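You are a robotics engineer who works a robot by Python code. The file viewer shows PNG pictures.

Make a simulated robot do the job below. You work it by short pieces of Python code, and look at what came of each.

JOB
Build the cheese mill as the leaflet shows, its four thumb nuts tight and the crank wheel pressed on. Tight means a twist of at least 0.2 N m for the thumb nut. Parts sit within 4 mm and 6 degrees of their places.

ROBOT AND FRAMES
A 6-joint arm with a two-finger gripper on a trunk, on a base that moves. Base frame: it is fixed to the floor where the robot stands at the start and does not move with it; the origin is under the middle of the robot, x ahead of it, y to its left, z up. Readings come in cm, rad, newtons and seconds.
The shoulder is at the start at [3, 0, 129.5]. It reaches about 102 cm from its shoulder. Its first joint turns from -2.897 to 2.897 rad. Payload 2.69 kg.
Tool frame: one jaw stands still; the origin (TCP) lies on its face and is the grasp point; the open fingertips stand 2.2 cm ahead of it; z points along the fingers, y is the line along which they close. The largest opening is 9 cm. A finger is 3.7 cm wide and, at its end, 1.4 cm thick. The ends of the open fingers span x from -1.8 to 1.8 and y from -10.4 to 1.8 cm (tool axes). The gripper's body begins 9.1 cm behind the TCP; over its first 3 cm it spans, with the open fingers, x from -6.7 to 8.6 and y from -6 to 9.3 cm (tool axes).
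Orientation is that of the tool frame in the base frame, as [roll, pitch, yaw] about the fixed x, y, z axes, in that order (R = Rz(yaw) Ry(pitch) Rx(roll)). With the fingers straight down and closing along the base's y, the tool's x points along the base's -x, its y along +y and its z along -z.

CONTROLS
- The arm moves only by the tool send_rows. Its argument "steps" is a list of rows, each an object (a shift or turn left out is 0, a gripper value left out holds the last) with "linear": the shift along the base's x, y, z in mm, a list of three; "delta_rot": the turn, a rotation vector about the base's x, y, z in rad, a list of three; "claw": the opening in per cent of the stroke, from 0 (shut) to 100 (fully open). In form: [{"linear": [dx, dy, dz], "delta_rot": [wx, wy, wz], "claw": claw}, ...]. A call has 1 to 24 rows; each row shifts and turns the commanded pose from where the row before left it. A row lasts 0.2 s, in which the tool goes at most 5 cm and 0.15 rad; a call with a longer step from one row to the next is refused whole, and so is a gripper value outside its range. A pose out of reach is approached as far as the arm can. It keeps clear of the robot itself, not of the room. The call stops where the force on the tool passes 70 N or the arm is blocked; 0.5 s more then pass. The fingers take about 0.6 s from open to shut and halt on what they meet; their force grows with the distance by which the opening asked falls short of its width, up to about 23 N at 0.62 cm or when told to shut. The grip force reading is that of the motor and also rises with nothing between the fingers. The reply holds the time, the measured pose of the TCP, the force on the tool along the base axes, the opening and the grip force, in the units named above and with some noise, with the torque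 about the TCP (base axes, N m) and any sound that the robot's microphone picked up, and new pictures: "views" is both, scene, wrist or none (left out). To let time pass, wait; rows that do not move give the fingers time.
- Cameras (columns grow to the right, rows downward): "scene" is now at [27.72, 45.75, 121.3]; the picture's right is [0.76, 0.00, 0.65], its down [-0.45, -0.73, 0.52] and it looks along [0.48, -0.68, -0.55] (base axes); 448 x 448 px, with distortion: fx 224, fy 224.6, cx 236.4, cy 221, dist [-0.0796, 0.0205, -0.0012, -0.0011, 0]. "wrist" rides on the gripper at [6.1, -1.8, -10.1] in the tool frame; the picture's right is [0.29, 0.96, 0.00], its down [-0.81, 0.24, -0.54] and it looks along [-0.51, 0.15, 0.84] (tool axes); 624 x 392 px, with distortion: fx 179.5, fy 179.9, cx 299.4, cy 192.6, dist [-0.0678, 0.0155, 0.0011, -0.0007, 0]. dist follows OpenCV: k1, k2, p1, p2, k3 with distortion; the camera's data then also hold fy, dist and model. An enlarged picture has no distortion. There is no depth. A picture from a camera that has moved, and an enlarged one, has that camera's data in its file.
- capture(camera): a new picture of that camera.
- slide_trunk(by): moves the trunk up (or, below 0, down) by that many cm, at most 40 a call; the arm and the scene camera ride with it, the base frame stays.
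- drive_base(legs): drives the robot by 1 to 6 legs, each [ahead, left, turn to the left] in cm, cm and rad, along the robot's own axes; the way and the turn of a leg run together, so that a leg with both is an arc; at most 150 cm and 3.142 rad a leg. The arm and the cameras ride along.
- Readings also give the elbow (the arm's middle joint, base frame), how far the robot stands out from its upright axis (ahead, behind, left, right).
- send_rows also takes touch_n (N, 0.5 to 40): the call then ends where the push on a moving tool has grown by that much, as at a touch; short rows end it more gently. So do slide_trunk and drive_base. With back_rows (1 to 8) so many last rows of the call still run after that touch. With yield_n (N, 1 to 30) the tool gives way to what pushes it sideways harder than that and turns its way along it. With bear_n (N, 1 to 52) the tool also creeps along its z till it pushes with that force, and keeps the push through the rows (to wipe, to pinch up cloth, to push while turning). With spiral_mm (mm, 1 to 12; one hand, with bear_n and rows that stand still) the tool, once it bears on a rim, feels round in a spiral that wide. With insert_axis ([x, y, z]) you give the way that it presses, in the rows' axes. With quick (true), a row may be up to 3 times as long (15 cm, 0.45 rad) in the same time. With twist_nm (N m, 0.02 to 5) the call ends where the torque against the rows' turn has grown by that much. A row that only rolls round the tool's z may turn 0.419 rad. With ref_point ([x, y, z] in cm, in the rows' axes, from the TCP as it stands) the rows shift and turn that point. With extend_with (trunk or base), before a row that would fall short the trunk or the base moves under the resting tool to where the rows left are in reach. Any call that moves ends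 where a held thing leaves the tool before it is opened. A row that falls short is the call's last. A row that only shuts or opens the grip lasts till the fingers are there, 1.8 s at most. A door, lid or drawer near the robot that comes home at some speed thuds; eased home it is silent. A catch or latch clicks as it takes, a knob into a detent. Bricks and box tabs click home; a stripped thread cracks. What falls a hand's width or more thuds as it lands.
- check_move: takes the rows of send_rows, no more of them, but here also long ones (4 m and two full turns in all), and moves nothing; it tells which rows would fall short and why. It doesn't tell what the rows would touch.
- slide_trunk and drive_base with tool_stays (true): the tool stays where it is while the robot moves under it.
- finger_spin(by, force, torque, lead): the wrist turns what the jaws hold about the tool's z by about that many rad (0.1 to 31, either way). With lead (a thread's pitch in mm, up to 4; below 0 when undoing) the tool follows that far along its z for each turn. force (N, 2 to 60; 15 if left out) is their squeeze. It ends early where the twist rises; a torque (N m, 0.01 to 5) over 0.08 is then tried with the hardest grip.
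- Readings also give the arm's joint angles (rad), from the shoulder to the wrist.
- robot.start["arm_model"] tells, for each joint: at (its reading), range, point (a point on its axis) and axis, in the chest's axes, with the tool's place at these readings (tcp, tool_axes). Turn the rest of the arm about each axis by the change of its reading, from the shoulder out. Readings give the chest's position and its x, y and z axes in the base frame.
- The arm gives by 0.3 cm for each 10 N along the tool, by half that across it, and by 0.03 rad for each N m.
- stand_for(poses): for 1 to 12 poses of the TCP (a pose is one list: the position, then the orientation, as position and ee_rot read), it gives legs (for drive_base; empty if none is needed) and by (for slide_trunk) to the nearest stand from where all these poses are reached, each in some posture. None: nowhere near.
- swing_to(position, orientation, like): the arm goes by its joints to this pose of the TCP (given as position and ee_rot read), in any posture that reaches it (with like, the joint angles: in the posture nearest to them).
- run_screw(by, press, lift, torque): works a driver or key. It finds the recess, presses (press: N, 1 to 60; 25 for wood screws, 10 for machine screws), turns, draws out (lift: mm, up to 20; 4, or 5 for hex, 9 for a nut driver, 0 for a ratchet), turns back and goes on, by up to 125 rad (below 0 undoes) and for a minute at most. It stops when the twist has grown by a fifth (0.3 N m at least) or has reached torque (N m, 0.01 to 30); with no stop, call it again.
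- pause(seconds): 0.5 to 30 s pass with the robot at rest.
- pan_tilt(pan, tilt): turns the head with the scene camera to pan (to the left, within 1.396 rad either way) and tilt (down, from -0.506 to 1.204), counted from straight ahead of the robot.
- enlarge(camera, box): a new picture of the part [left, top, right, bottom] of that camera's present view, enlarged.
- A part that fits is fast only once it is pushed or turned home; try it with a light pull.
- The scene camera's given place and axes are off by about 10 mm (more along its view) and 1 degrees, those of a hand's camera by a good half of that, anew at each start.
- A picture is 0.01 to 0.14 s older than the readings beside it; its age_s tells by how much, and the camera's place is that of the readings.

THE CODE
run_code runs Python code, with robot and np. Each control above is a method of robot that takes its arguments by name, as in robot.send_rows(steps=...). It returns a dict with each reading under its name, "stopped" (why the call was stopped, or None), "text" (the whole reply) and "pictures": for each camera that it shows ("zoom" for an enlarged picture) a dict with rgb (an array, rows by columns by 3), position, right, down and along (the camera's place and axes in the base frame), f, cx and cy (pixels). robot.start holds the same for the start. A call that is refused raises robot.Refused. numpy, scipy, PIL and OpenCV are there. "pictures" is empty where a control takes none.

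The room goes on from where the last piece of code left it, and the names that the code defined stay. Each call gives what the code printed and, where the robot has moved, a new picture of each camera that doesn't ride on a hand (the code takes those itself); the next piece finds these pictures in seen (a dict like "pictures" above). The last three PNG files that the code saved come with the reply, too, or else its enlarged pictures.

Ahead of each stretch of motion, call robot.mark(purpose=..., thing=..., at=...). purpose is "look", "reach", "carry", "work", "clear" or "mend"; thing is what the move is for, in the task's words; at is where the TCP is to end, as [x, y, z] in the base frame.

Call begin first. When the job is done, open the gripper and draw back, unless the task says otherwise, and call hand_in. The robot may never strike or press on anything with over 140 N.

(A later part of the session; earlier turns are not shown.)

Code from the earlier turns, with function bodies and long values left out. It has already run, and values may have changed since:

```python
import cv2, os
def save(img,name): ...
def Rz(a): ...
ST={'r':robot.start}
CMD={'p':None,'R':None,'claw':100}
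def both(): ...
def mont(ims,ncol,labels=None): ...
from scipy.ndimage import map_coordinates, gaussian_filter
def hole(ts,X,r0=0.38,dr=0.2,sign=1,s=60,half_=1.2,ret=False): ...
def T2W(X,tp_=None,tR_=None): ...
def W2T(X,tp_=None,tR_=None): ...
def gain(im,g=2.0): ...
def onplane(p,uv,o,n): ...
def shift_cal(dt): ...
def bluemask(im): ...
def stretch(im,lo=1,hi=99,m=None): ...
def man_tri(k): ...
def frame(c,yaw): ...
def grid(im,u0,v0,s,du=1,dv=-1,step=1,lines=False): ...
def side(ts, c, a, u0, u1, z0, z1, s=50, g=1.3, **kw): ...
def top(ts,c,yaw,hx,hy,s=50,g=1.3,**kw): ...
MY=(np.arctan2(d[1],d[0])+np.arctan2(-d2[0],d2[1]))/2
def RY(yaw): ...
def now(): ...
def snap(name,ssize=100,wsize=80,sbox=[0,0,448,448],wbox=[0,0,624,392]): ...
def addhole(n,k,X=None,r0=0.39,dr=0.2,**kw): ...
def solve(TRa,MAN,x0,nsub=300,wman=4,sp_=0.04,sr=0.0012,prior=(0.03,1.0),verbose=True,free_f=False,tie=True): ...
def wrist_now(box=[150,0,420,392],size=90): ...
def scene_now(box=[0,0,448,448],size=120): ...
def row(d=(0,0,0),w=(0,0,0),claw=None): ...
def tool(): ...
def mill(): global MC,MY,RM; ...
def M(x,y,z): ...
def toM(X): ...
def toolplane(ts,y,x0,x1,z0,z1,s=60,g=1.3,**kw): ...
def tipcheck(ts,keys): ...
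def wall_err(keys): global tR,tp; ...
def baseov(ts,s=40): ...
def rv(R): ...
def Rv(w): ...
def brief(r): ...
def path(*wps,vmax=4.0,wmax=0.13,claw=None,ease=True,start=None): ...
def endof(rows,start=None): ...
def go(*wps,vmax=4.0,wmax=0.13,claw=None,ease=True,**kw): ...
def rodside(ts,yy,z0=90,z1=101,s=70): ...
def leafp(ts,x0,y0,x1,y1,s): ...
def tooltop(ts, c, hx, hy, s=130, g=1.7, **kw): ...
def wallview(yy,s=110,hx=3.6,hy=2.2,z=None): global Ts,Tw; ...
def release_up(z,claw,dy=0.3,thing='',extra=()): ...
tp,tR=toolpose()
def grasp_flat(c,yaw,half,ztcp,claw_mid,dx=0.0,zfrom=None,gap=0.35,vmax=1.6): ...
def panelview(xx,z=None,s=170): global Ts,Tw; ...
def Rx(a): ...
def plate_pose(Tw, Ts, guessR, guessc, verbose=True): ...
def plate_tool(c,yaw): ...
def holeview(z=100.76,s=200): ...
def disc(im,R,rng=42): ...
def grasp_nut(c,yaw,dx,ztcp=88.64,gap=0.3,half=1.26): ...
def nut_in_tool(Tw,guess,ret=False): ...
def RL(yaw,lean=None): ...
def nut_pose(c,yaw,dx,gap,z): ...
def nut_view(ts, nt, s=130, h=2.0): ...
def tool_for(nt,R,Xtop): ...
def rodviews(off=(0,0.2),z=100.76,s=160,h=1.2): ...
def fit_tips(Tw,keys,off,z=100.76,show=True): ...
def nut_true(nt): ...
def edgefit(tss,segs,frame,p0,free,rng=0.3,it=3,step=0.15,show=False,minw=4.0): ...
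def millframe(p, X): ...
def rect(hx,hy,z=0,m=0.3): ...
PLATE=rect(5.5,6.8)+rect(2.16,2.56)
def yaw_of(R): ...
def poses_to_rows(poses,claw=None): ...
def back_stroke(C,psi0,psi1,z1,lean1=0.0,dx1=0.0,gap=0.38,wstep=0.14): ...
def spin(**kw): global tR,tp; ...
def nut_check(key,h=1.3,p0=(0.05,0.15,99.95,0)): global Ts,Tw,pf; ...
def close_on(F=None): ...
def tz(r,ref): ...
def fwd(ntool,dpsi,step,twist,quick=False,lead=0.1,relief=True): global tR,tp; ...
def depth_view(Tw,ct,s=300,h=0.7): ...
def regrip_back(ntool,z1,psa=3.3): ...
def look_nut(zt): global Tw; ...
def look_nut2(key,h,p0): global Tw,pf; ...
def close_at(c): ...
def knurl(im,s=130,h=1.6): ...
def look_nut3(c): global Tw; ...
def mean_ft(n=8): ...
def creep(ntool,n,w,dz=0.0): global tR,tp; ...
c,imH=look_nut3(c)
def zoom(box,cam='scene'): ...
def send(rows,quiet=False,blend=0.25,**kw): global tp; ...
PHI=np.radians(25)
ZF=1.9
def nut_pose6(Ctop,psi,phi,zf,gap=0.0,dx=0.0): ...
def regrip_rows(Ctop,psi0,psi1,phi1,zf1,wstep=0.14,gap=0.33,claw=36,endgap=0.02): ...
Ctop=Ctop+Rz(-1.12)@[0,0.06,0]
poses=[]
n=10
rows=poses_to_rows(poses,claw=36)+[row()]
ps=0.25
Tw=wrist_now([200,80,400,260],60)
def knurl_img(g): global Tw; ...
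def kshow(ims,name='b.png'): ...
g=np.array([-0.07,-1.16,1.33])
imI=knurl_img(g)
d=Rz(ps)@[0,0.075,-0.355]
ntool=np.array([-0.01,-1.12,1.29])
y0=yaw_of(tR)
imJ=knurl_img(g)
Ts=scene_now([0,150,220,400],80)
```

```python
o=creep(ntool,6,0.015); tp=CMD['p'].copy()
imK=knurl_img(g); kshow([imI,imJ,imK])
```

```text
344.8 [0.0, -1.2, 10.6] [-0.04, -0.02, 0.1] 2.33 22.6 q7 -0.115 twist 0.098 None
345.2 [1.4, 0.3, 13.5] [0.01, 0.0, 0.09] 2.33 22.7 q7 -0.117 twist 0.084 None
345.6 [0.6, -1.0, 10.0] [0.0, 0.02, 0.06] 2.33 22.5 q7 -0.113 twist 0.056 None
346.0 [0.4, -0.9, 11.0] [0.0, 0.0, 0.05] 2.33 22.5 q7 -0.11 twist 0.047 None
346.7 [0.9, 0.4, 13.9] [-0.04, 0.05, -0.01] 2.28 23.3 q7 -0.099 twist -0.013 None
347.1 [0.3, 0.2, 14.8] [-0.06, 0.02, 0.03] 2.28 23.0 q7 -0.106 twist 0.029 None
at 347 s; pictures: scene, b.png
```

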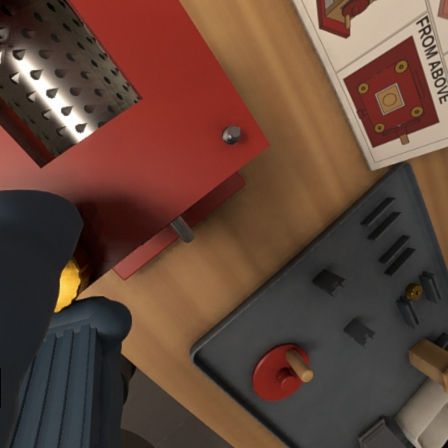

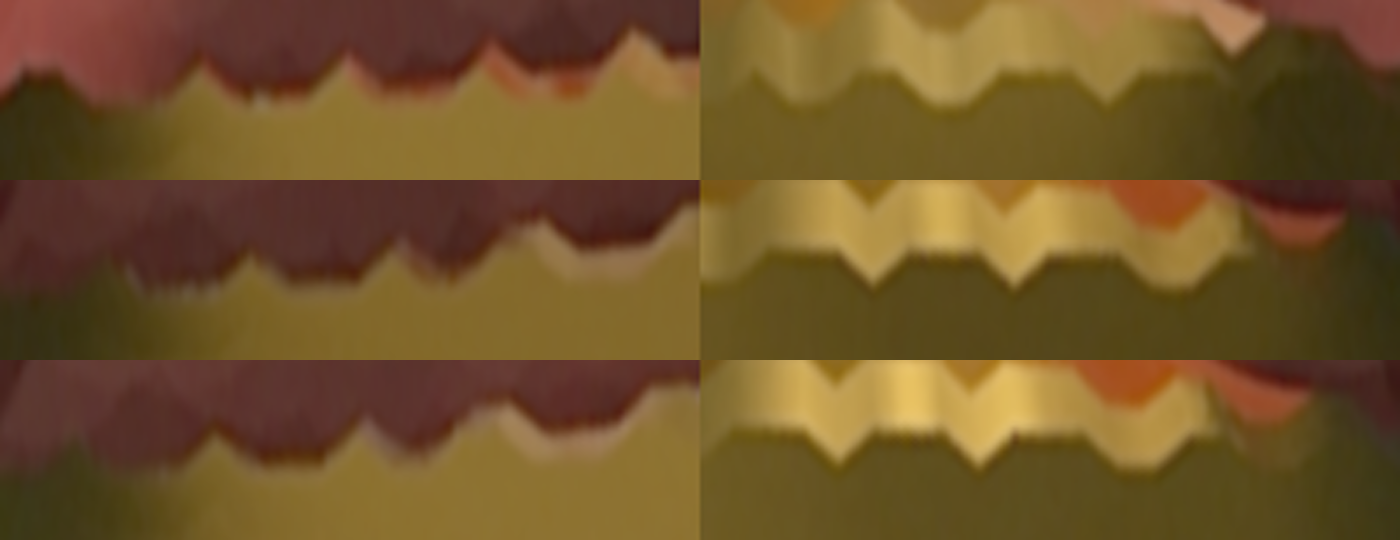

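```python
o=creep(ntool,8,0.015); tp=CMD['p'].copy()
imL=knurl_img(g); kshow([imJ,imK,imL]); print(ST['r']['joint angles'])
```

```text
347.6 [-1.5, -1.8, 12.7] [0.01, 0.0, -0.01] 2.28 23.3 q7 -0.051 twist -0.007 None
348.0 [-2.1, -2.1, 14.4] [0.02, -0.02, 0.09] 2.28 22.9 q7 -0.051 twist 0.095 None
348.4 [-0.9, -3.1, 11.9] [-0.04, 0.0, 0.08] 2.28 23.0 q7 -0.047 twist 0.077 None
348.8 [-1.3, -0.9, 14.7] [-0.03, 0.01, 0.1] 2.28 23.0 q7 -0.051 twist 0.104 None
349.2 [-2.3, -0.9, 16.2] [-0.06, 0.01, 0.11] 2.28 23.1 q7 -0.047 twist 0.118 None
349.7 [-0.7, -2.8, 14.5] [-0.04, -0.02, 0.15] 2.28 22.6 q7 0.024 twist 0.147 None
350.2 [-0.8, -2.1, 16.5] [-0.12, 0.02, 0.19] 2.28 22.7 q7 0.021 twist 0.188 None
350.6 [-2.0, -0.2, 17.3] [-0.09, 0.1, 0.19] 2.28 22.7 q7 0.021 twist 0.198 None
[-0.648, 0.37, 0.0, 2.295, 1.203, 0.168, 0.021]
at 351 s; pictures: scene, b.png
```

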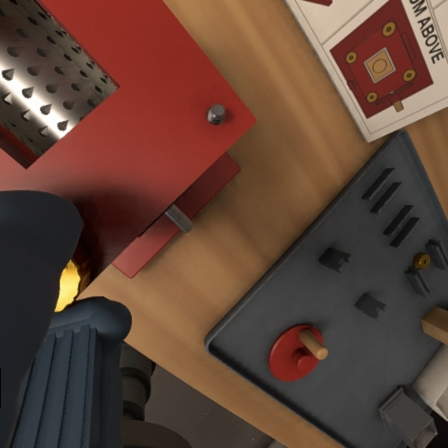

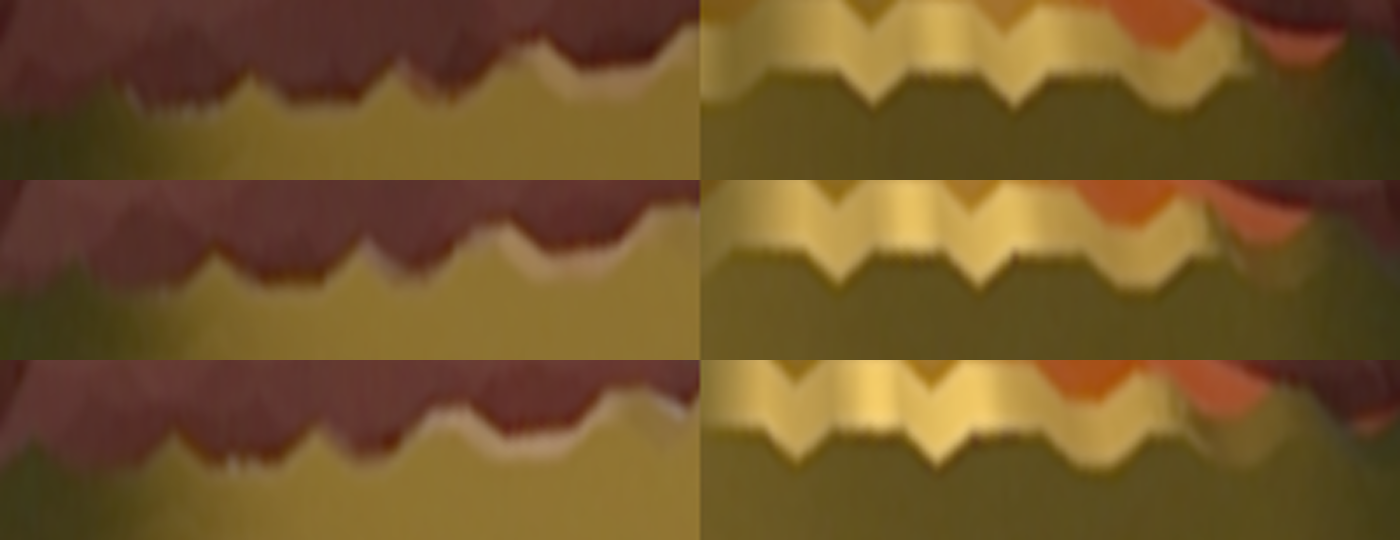

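```python
o=creep(ntool,6,0.015); tp=CMD['p'].copy()
imM=knurl_img(g); kshow([imK,imL,imM]); print(ST['r']['joint angles'])
```

```text
351.0 [-1.1, 0.6, 12.8] [-0.08, 0.04, 0.18] 2.28 22.5 q7 0.017 twist 0.186 None
351.3 [-0.4, -0.8, 13.2] [-0.12, 0.02, 0.21] 2.28 23.2 q7 0.017 twist 0.21 None
351.7 [-0.1, -0.1, 12.8] [-0.07, 0.04, 0.24] 2.28 22.9 q7 0.017 twist 0.24 None
352.2 [-0.9, -3.6, 10.9] [-0.05, -0.04, 0.2] 2.28 22.5 q7 0.115 twist 0.194 None
352.7 [-0.4, -2.4, 13.8] [-0.13, 0.01, 0.21] 2.28 23.4 q7 0.106 twist 0.205 None
353.2 [0.9, -2.4, 16.0] [-0.19, 0.08, 0.22] 2.28 22.7 q7 0.105 twist 0.21 None
[-0.672, 0.365, 0.0, 2.306, 1.225, 0.112, 0.105]
at 353 s; pictures: scene, b.png
```

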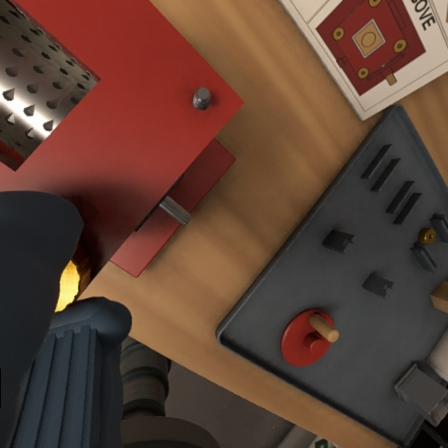

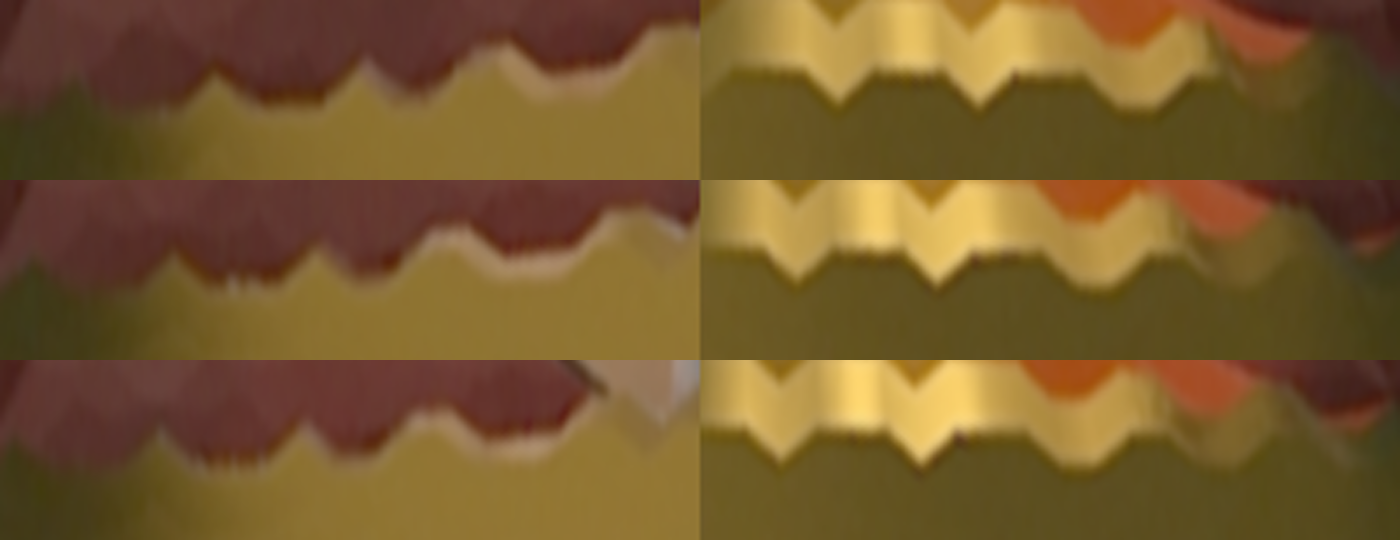

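```python
o=creep(ntool,8,0.015); tp=CMD['p'].copy()
imN=knurl_img(g); kshow([imL,imM,imN]); print(ST['r']['joint angles'])
```

```text
353.5 [-1.6, -0.8, 16.0] [-0.13, 0.01, 0.23] 2.28 22.7 q7 0.091 twist 0.234 None
354.0 [1.7, 2.2, 22.4] [-0.14, 0.12, 0.24] 2.28 23.1 q7 0.072 twist 0.24 None
354.4 [-2.5, 0.5, 16.2] [-0.05, -0.03, 0.19] 2.28 22.8 q7 0.164 twist 0.201 None
354.9 [1.0, 0.5, 22.7] [-0.15, 0.1, 0.22] 2.28 23.1 q7 0.157 twist 0.218 None
355.2 [-0.5, -1.0, 18.1] [-0.12, 0.0, 0.21] 2.28 22.9 q7 0.195 twist 0.209 None
355.7 [0.9, -0.5, 24.6] [-0.21, 0.11, 0.23] 2.28 23.4 q7 0.187 twist 0.225 None
356.0 [0.5, 0.3, 18.6] [-0.12, 0.09, 0.19] 2.28 22.8 q7 0.241 twist 0.189 None
356.5 [-2.6, -0.3, 15.4] [-0.11, 0.02, 0.2] 2.28 23.0 q7 0.337 twist 0.208 None
[-0.698, 0.361, 0.0, 2.313, 1.124, 0.052, 0.337]
at 357 s; pictures: scene, b.png
```

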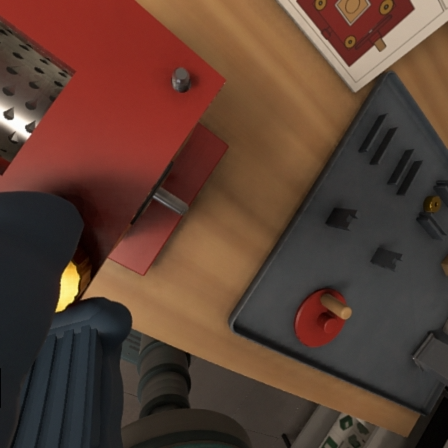

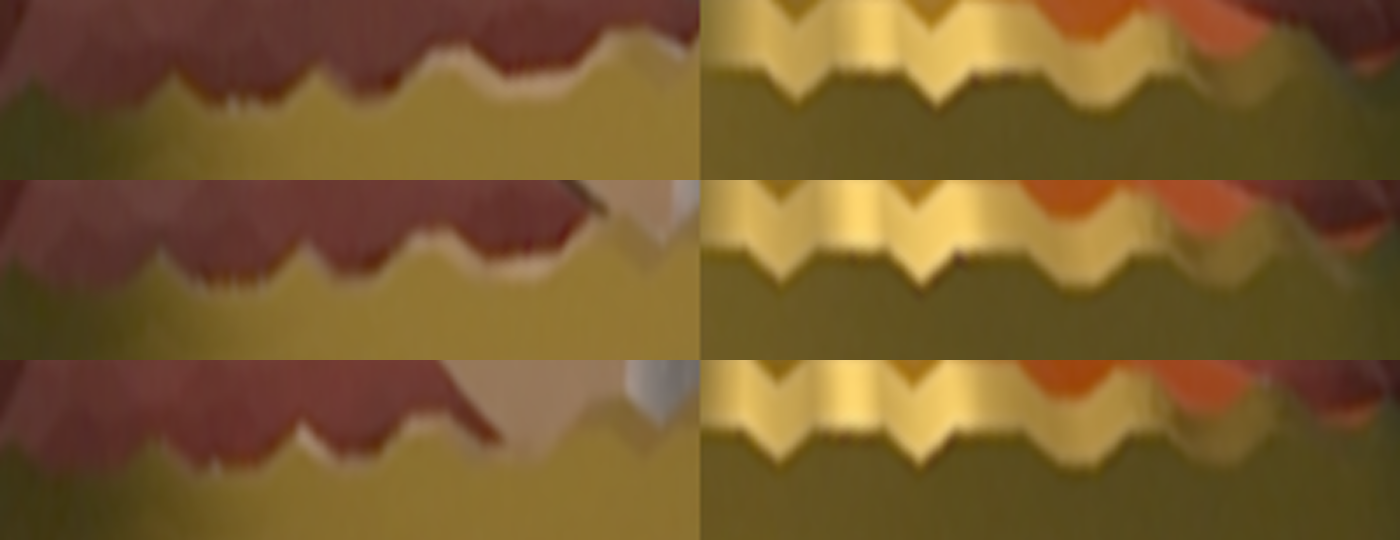

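```python
tp=tp+[0,0,0.5]
Ts,Tw=snap('42')
for ts in (Tw,Ts):
    print(edgefit([ts],PLATE,millframe,[-0.3,0.0,100.0,-0.012],[0,1,2,3],rng=0.5,show=True))
im=[top(Tw,M(0,0,100.0),MY,8,9,s=45),top(Ts,M(0,0,100.0),MY,8,9,s=45)]
save(mont(im,2),'a.png'); tp=CMD['p'].copy()
```

```text
inliers [(61, 65, -0.007), (74, 86, 0.003), (69, 69, 0.001), (33, 66, 0.01), (30, 30, -0.003), (30, 30, -0.003), (24, 24, -0.005), (1, 10, 0.014)]
[-0.2    0.043 99.984 -0.016]
inliers [(25, 25, -0.002), (1, 3, -0.008), (0, 0, None), (38, 66, 0.003), (10, 13, 0.007), (0, 0, None), (0, 0, None), (19, 20, -0.002)]
[-0.318 -0.075 99.967 -0.018]
at 357 s; pictures: a.png
```

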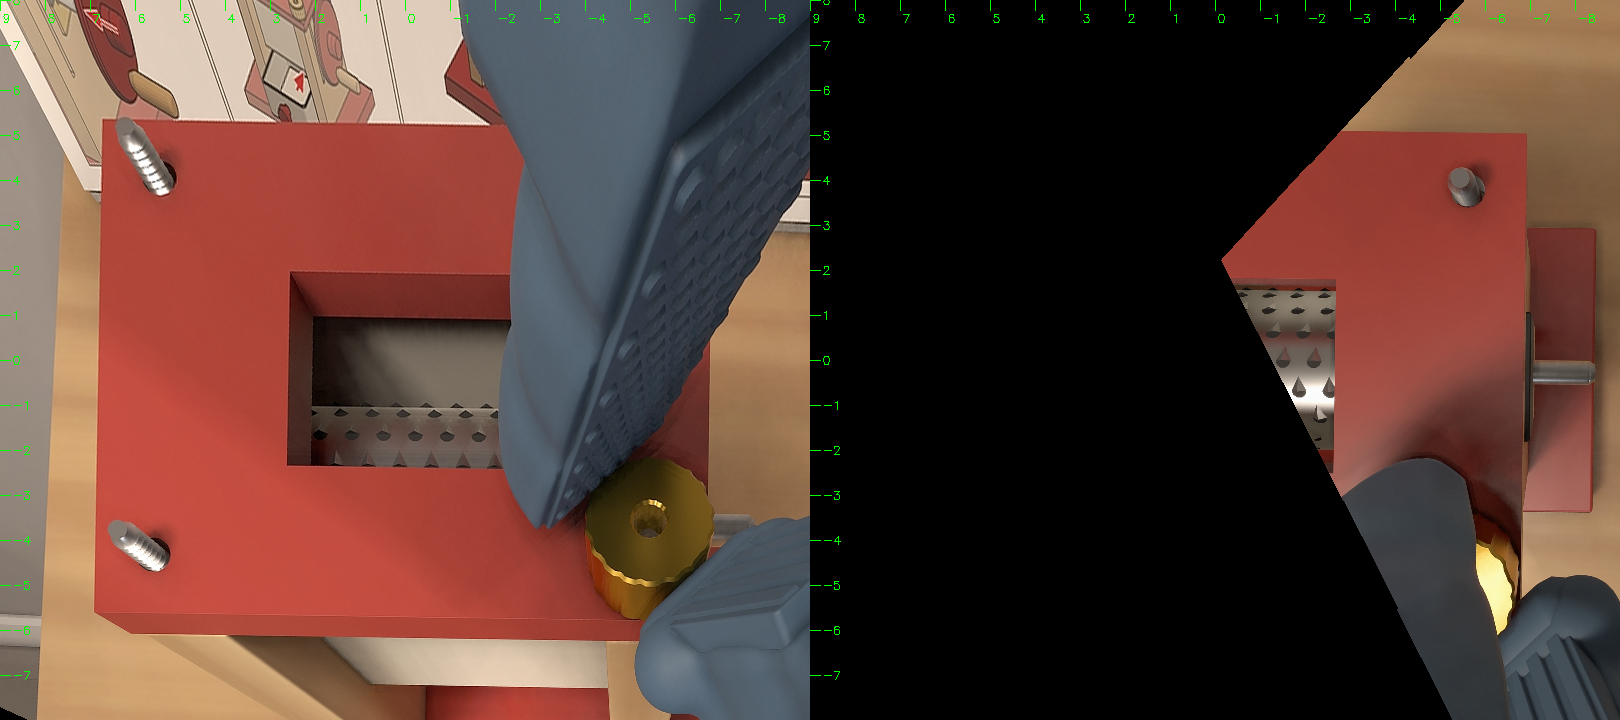

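```python
ps0=yaw_of(CMD['R']); print(ps0)
r=send([row(Rz(ps0)@[0,-0.04,0.22]),row(Rz(ps0)@[0,-0.04,0.22]),row()],blend=0,quiet=True); print(r['force'])
F=np.array(r['force'])
Ctop=CMD['p']+CMD['R']@[0.08,-1.12,1.36]+F*[0.015,0.015,0.027]; print(Ctop)
poses=[]; n=9; ps1=0.385
for k in range(n+1):
    f=k/n; s_=np.sin(np.pi*f)
    P,R=nut_pose6(Ctop,ps0+(ps1-ps0)*f,PHI-np.radians(7)*s_,ZF-0.3*s_,0.08)
    poses.append((P+[0,0,0.45 if k<n else 0.3],R))
poses.append(nut_pose6(Ctop,ps1,PHI,ZF,0.04))
rows=[row(claw=36)]+poses_to_rows(poses)+[row(),row()]
r=send(rows,blend=0)
def stereo_nut(g,h=2.6):
    global Tw,Ts
    Tw=wrist_now([200,80,400,260],60); Ts=scene_now([0,150,220,400],80)
    save(mont([nut_view(Tw,g,s=150,h=h),nut_view(Ts,g,s=150,h=h)],2),'a.png')
g=W2T(Ctop); print(g); stereo_nut(g)
```

```text
-0.7700000000000004
[0.2, -2.8, 1.8]
[ 46.118  16.908 101.133]
t 365.1 F [0.0, -0.1, 1.0] T [0.02, -0.03, -0.03] w 3.21 gf 0.0 q [-0.52, 0.473, 0.0, 2.089, 0.759, 0.665, -0.499]
   >> mean force: [0.36, -0.09, -0.04]
   tool [ 46.126  17.312 102.94 ] rv [0.437 0.086 0.385] err [ 0.179 -0.019  0.085] [0.006 0.001 0.007]
[ 0.005 -1.15   1.36 ]
at 365 s; pictures: scene, a.png
```

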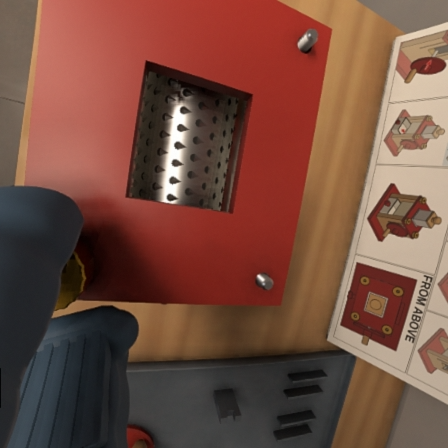

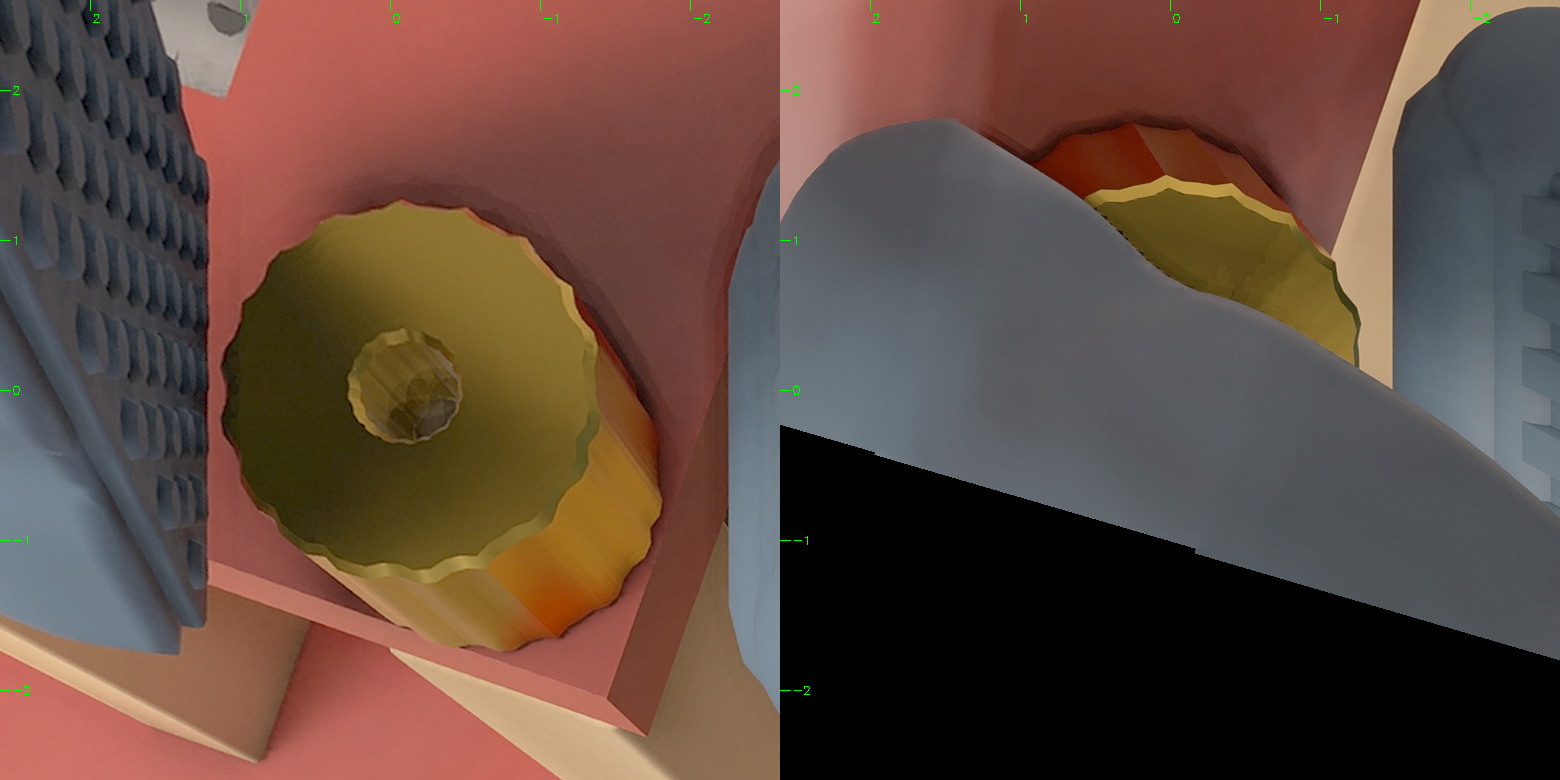

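```python
imO=knurl_img(np.array([0.0,-1.25,1.42]))
def knurl360(im,s=130,h=1.6):
    g=gaussian_filter(im.astype(np.float32),(1,1,0)); t=np.radians(np.r_[-180:180:0.5]); rr=np.arange(1.08,1.36,0.004)
    X=h*s+np.sin(t)[:,None]*rr*s; Y=h*s-np.cos(t)[:,None]*rr*s
    v=np.stack([map_coordinates(g[...,c],[Y,X],order=1) for c in range(3)],-1)
    return cv2.resize(v.transpose(1,0,2)[::-1].astype(np.uint8),None,fx=2.2,fy=2.2,interpolation=cv2.INTER_CUBIC)
save(np.concatenate([knurl360(i) for i in (imI,imO,imN,imH)],0),'b.png')
```

```text
at 365 s; pictures: b.png
```

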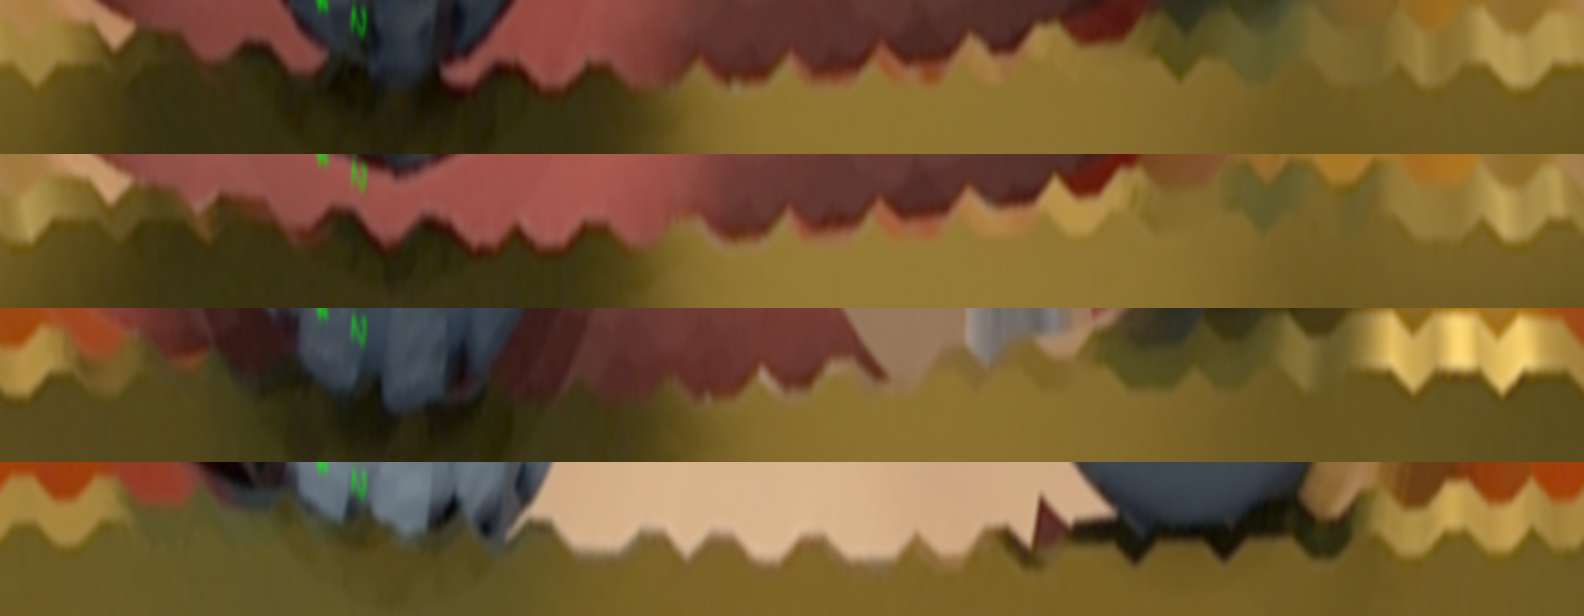

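```python
ps=ps1
r=send([row(Rz(ps)@[0.05,-0.01,-0.12]),row(claw=29),row(claw=0),row()],blend=0)
d=Rz(ps)@[0,0.097-0.109,-0.46-0.05]
r=send([row(d/2),row(d/2),row(),row()],blend=0)
g=np.array([0.0,-1.16,1.36]); imP=knurl_img(g)
ntool=np.array([0.0,-1.12,1.33]); y0=yaw_of(tR)
r=fwd(ntool,0.55,0.025,0.26,lead=0.0,relief=False)
print('turned',np.degrees(y0-yaw_of(tR))); tp=CMD['p'].copy()
imQ=knurl_img(g); kshow([imP,imQ]); stereo_nut(g)
```

```text
t 366.6 F [1.7, -4.5, 1.5] T [-0.01, -0.01, 0.01] w 2.27 gf 22.8 q [-0.518, 0.476, 0.0, 2.086, 0.761, 0.668, -0.499]
   >> mean force: [0.33, -3.67, 2.21]
   tool [ 46.192  17.165 102.91 ] rv [0.439 0.087 0.38 ] err [ 0.196 -0.176  0.175] [0.007 0.004 0.002]
t 367.5 F [-0.1, -1.5, 16.6] T [0.0, 0.08, 0.0] w 2.25 gf 22.8 q [-0.517, 0.478, 0.0, 2.086, 0.766, 0.667, -0.506]
   >> mean force: [0.62, -1.73, 14.1]
   tool [ 46.094  17.231 102.774] rv [0.444 0.086 0.381] err [ 0.093 -0.099  0.549] [0.013 0.004 0.002]
t 369.9 F [-0.2, -3.7, 1.7] T [0.03, 0.04, 0.01] w 2.25 gf 22.7 q [-0.524, 0.457, 0.0, 2.119, 0.812, 0.609, -0.454]
   >> stopped in row 6: the torque grew by the amount asked; the commanded pose is now the measured one
   tool [ 46.227  17.223 102.903] yaw 0.289 err [0. 0. 0.] twist about nut 0.016
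turned 5.594212163333225
at 370 s; pictures: scene, b.png, a.png
```

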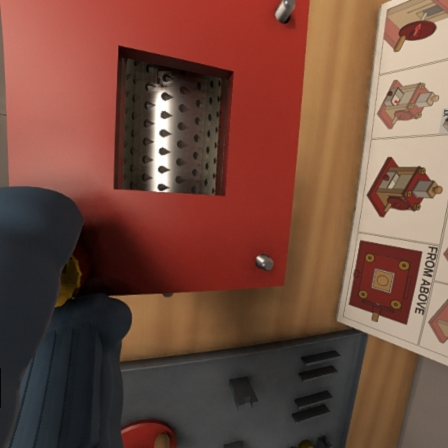

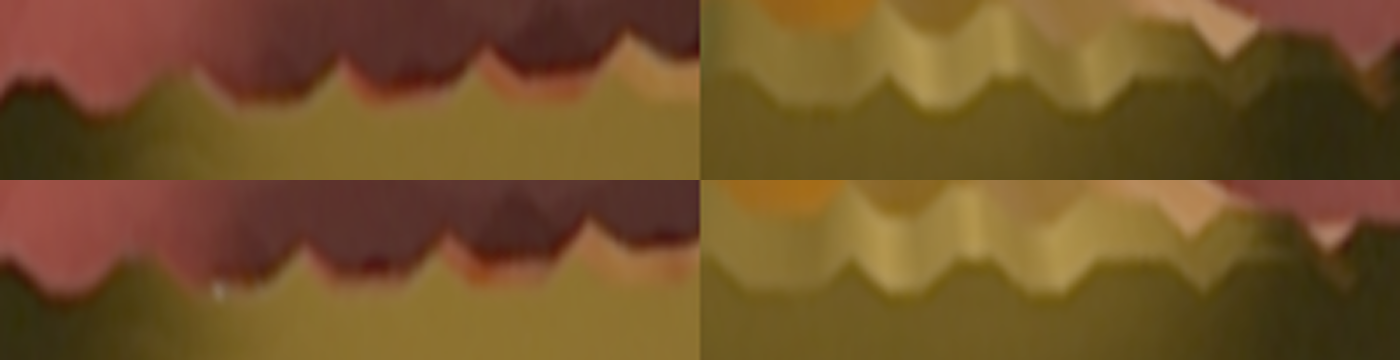

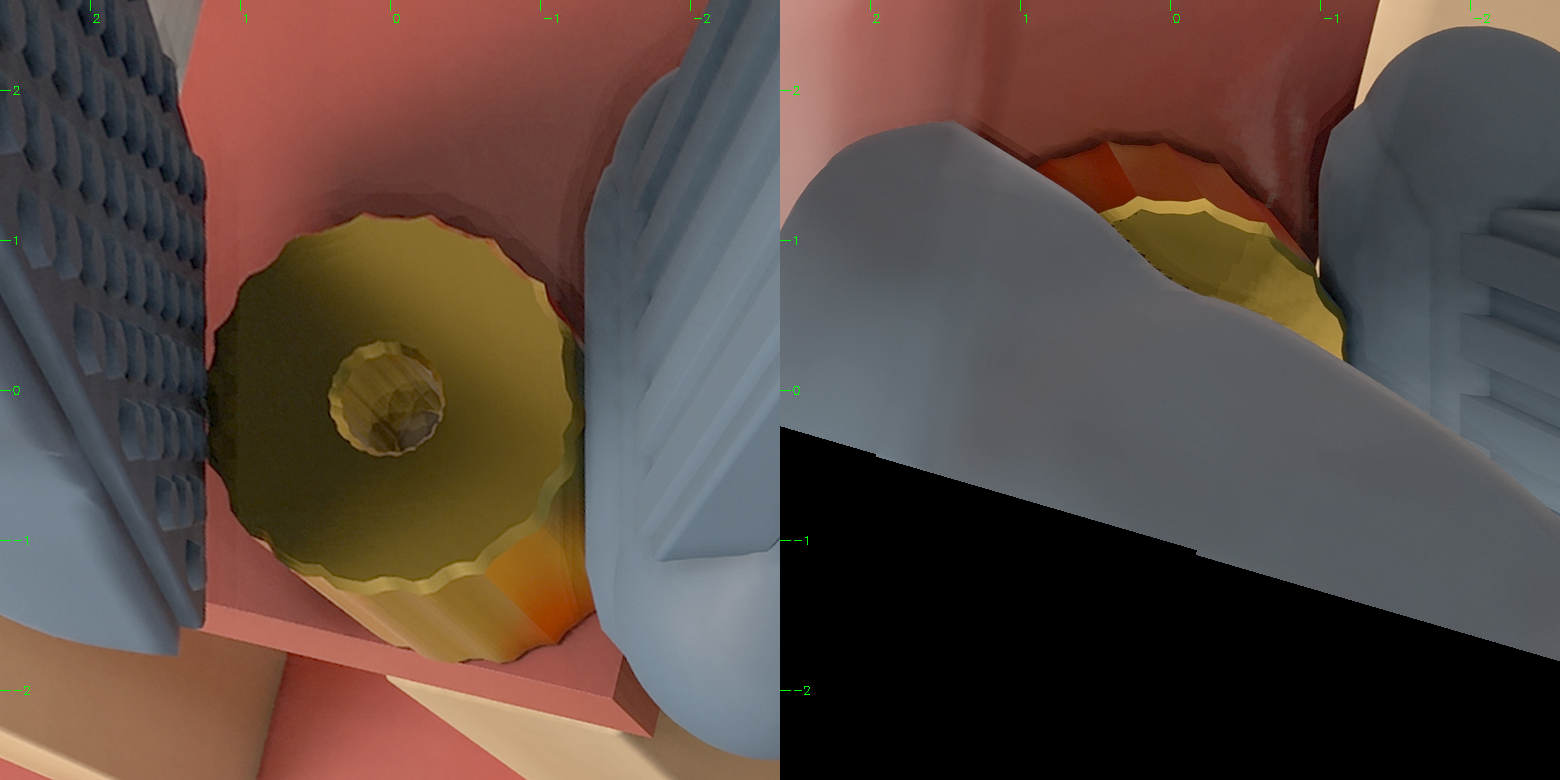

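```python
ps=yaw_of(CMD['R'])
d=Rz(ps)@[0,0.097-0.14,-0.46-0.06]
r=send([row(d/2),row(d/2),row()],blend=0)
y0=yaw_of(tR)
r=fwd(ntool,0.2,0.02,0.42,lead=0.0,relief=False)
print('turned',np.degrees(y0-yaw_of(tR))); tp=CMD['p'].copy()
imR=knurl_img(g); kshow([imQ,imR]); stereo_nut(g)
```

```text
t 370.6 F [-4.2, -0.5, 14.6] T [0.06, 0.07, 0.02] w 2.25 gf 22.8 q [-0.52, 0.463, 0.0, 2.115, 0.815, 0.611, -0.461]
   tool [ 46.229  17.213 102.902] rv [0.444 0.057 0.286] err [-0.01   0.031  0.519] [ 0.002 -0.     0.   ]
t 374.6 F [-2.3, -0.5, 12.5] T [0.09, 0.04, 0.11] w 2.26 gf 23.2 q [-0.536, 0.433, 0.0, 2.169, 0.911, 0.51, -0.363]
   tool [ 46.375  17.384 102.926] yaw 0.094 err [0.05  0.184 0.542] twist about nut 0.12
turned 11.156007349221323
at 375 s; pictures: scene, b.png, a.png
```

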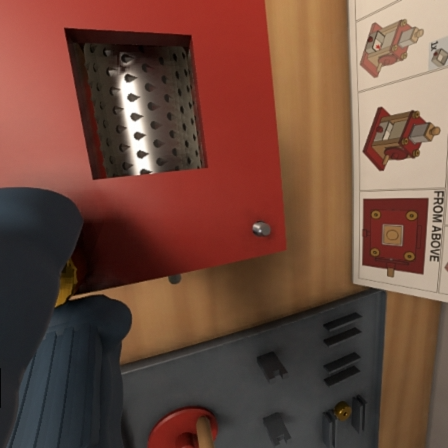

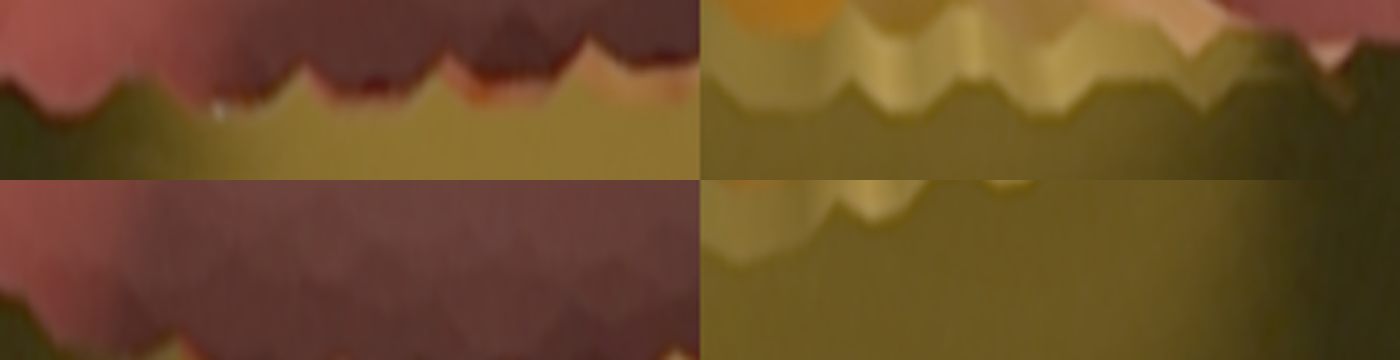

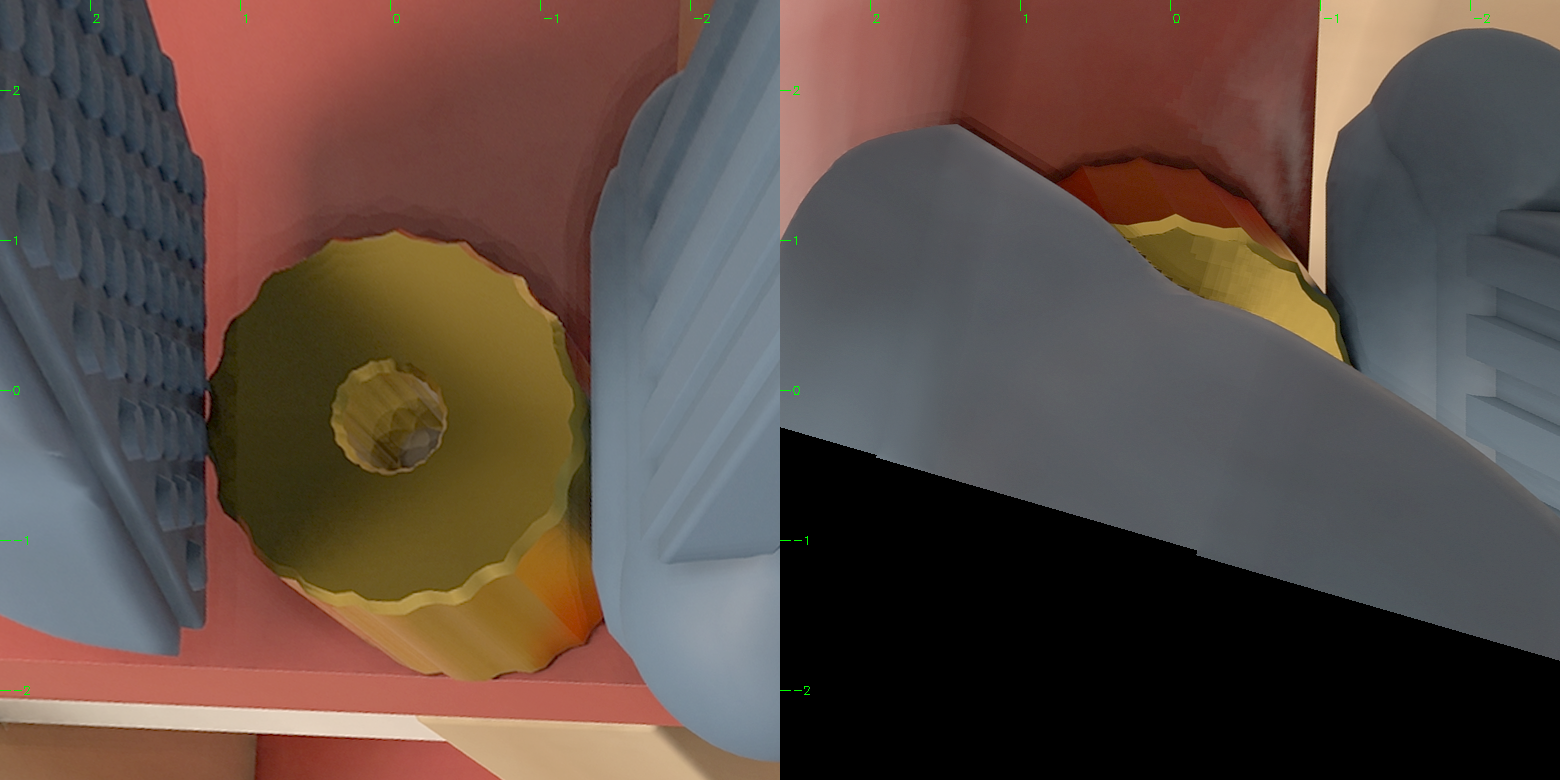

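```python
def nut_release(zup=105.5):
    ps=yaw_of(CMD['R']); F=np.array(ST['r']['force']); up_=max(0.0,F[2]/28.0)
    robot.mark(purpose='clear',thing='thumb nut',at=[float(CMD['p'][0]),float(CMD['p'][1]),zup])
    rows=[row(Rz(ps)@[0,0,up_]),row(claw=42),row(Rz(ps)@[0,0.15,0.7]),row((0,0,zup-CMD['p'][2]-up_-0.7))]
    return rows
N2=np.array([73.55,-16.9,87.55]); psi=np.radians(2.4)
a=nut_pose(N2,psi,0.35,0.3,92.0)
rows=nut_release(105.3)
r=send(rows,quiet=True,blend=0)
robot.mark(purpose='reach',thing='thumb nut',at=[float(a[0]),float(a[1]),88.5])
rows=path(((54,7,105),RL(psi,0.28)),((a[0]-3,a[1]+3,97),RL(psi)),(a,RL(psi)),vmax=4.5)
r=send(rows+[row()],blend=0.5)
Ts,Tw=snap('43')
im=[top(Tw,N2,0,5,6,s=65,g=1.6),top(Ts,N2,0,5,6,s=65,g=1.6)]
save(mont(im,2),'a.png'); both()
```

```text
t 379.6 F [0.5, -0.5, -0.5] T [-0.02, 0.02, 0.0] w 3.81 gf 0.0 q [0.035, 0.935, 0.0, 1.447, 0.122, 0.763, -0.164]
   tool [ 74.097 -15.407  91.915] rv [ 0.084 -0.004  0.041] err [ 0.131 -0.036 -0.043] [-0.001 -0.003 -0.   ]
at 380 s; pictures: scene, a.png, both.png
```

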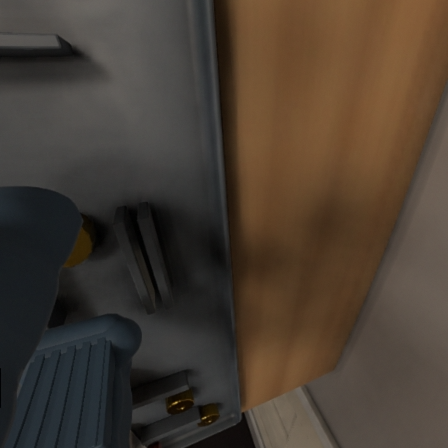

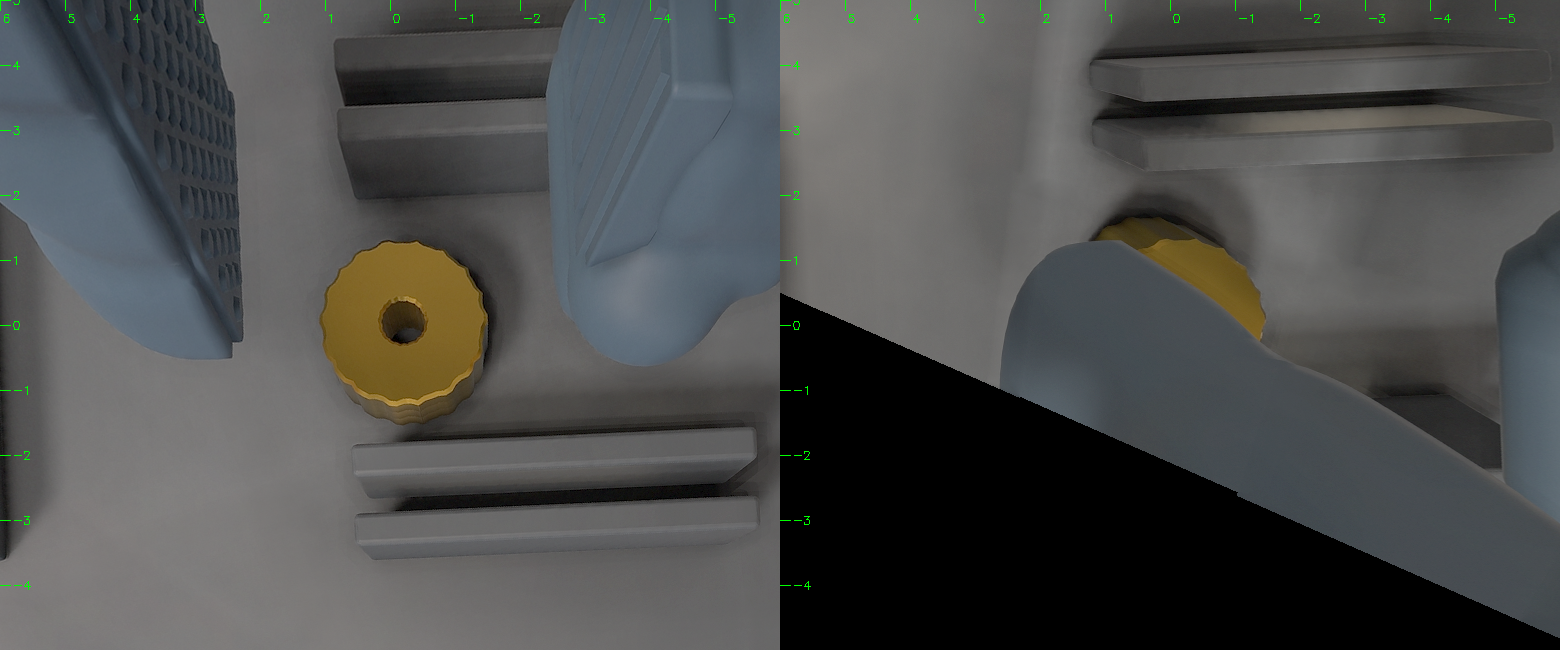

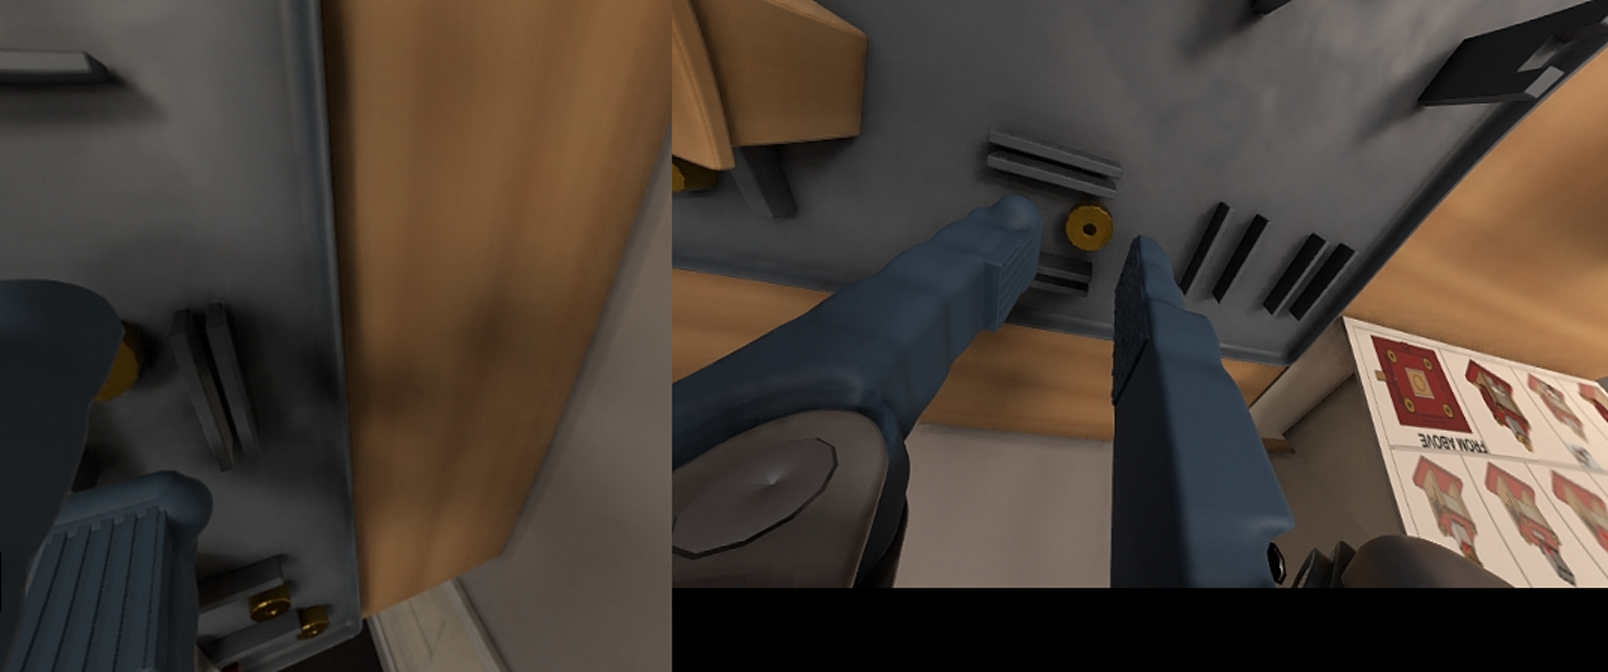

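```python
X,rr=hole(Tw,N2+[0.07,-0.2,0],r0=1.25,dr=0.1,sign=0,s=80,half_=2.0); print(X,rr); N2=X
def pick_nut(N,psi,dx,gap=0.18):
    a=nut_pose(N,psi,dx,gap+0.12,91.0); b=nut_pose(N,psi,dx,gap,88.85)
    rows=path((a,RL(psi)),(b+[0,0,0.5],None),(b,None),vmax=1.3,ease=False)+[row((0,0,-0.08))]*9
    r=send(rows,touch_n=2.5,blend=0)
    return r
r=pick_nut(N2,psi,0.25)
if r['stopped'] and tp[2]<88.85:
    r=send([row(claw=30),row(claw=0),row()],blend=0)
g=np.array([0.25,-1.29,0.9]); stereo_nut(g)
```

```text
[ 73.581 -17.104  87.55 ] 1.2356144659730108
t 382.9 F [0.2, 1.3, 1.6] T [0.01, 0.0, -0.02] w 3.81 gf 0.0 q [0.038, 0.99, 0.0, 1.445, 0.129, 0.712, -0.176]
   >> stopped in row 11: the force on the tool changed by as much as was asked; the commanded pose now lies on the row's line, as far along as the tool got
   tool [ 73.674 -15.558  88.576] rv [ 0.086 -0.002  0.042] err [-0.097  0.104  0.   ] [-0.002 -0.004  0.   ]
t 383.8 F [-1.1, -0.5, 1.5] T [0.04, -0.02, 0.03] w 2.49 gf 22.6 q [0.038, 0.991, 0.0, 1.442, 0.129, 0.716, -0.178]
   >> mean force: [-0.02, 0.47, 1.23]
   tool [ 73.707 -15.542  88.446] rv [ 0.083 -0.     0.04 ] err [-0.064  0.12  -0.13 ] [-0.004 -0.002 -0.002]
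at 384 s; pictures: scene, a.png
```

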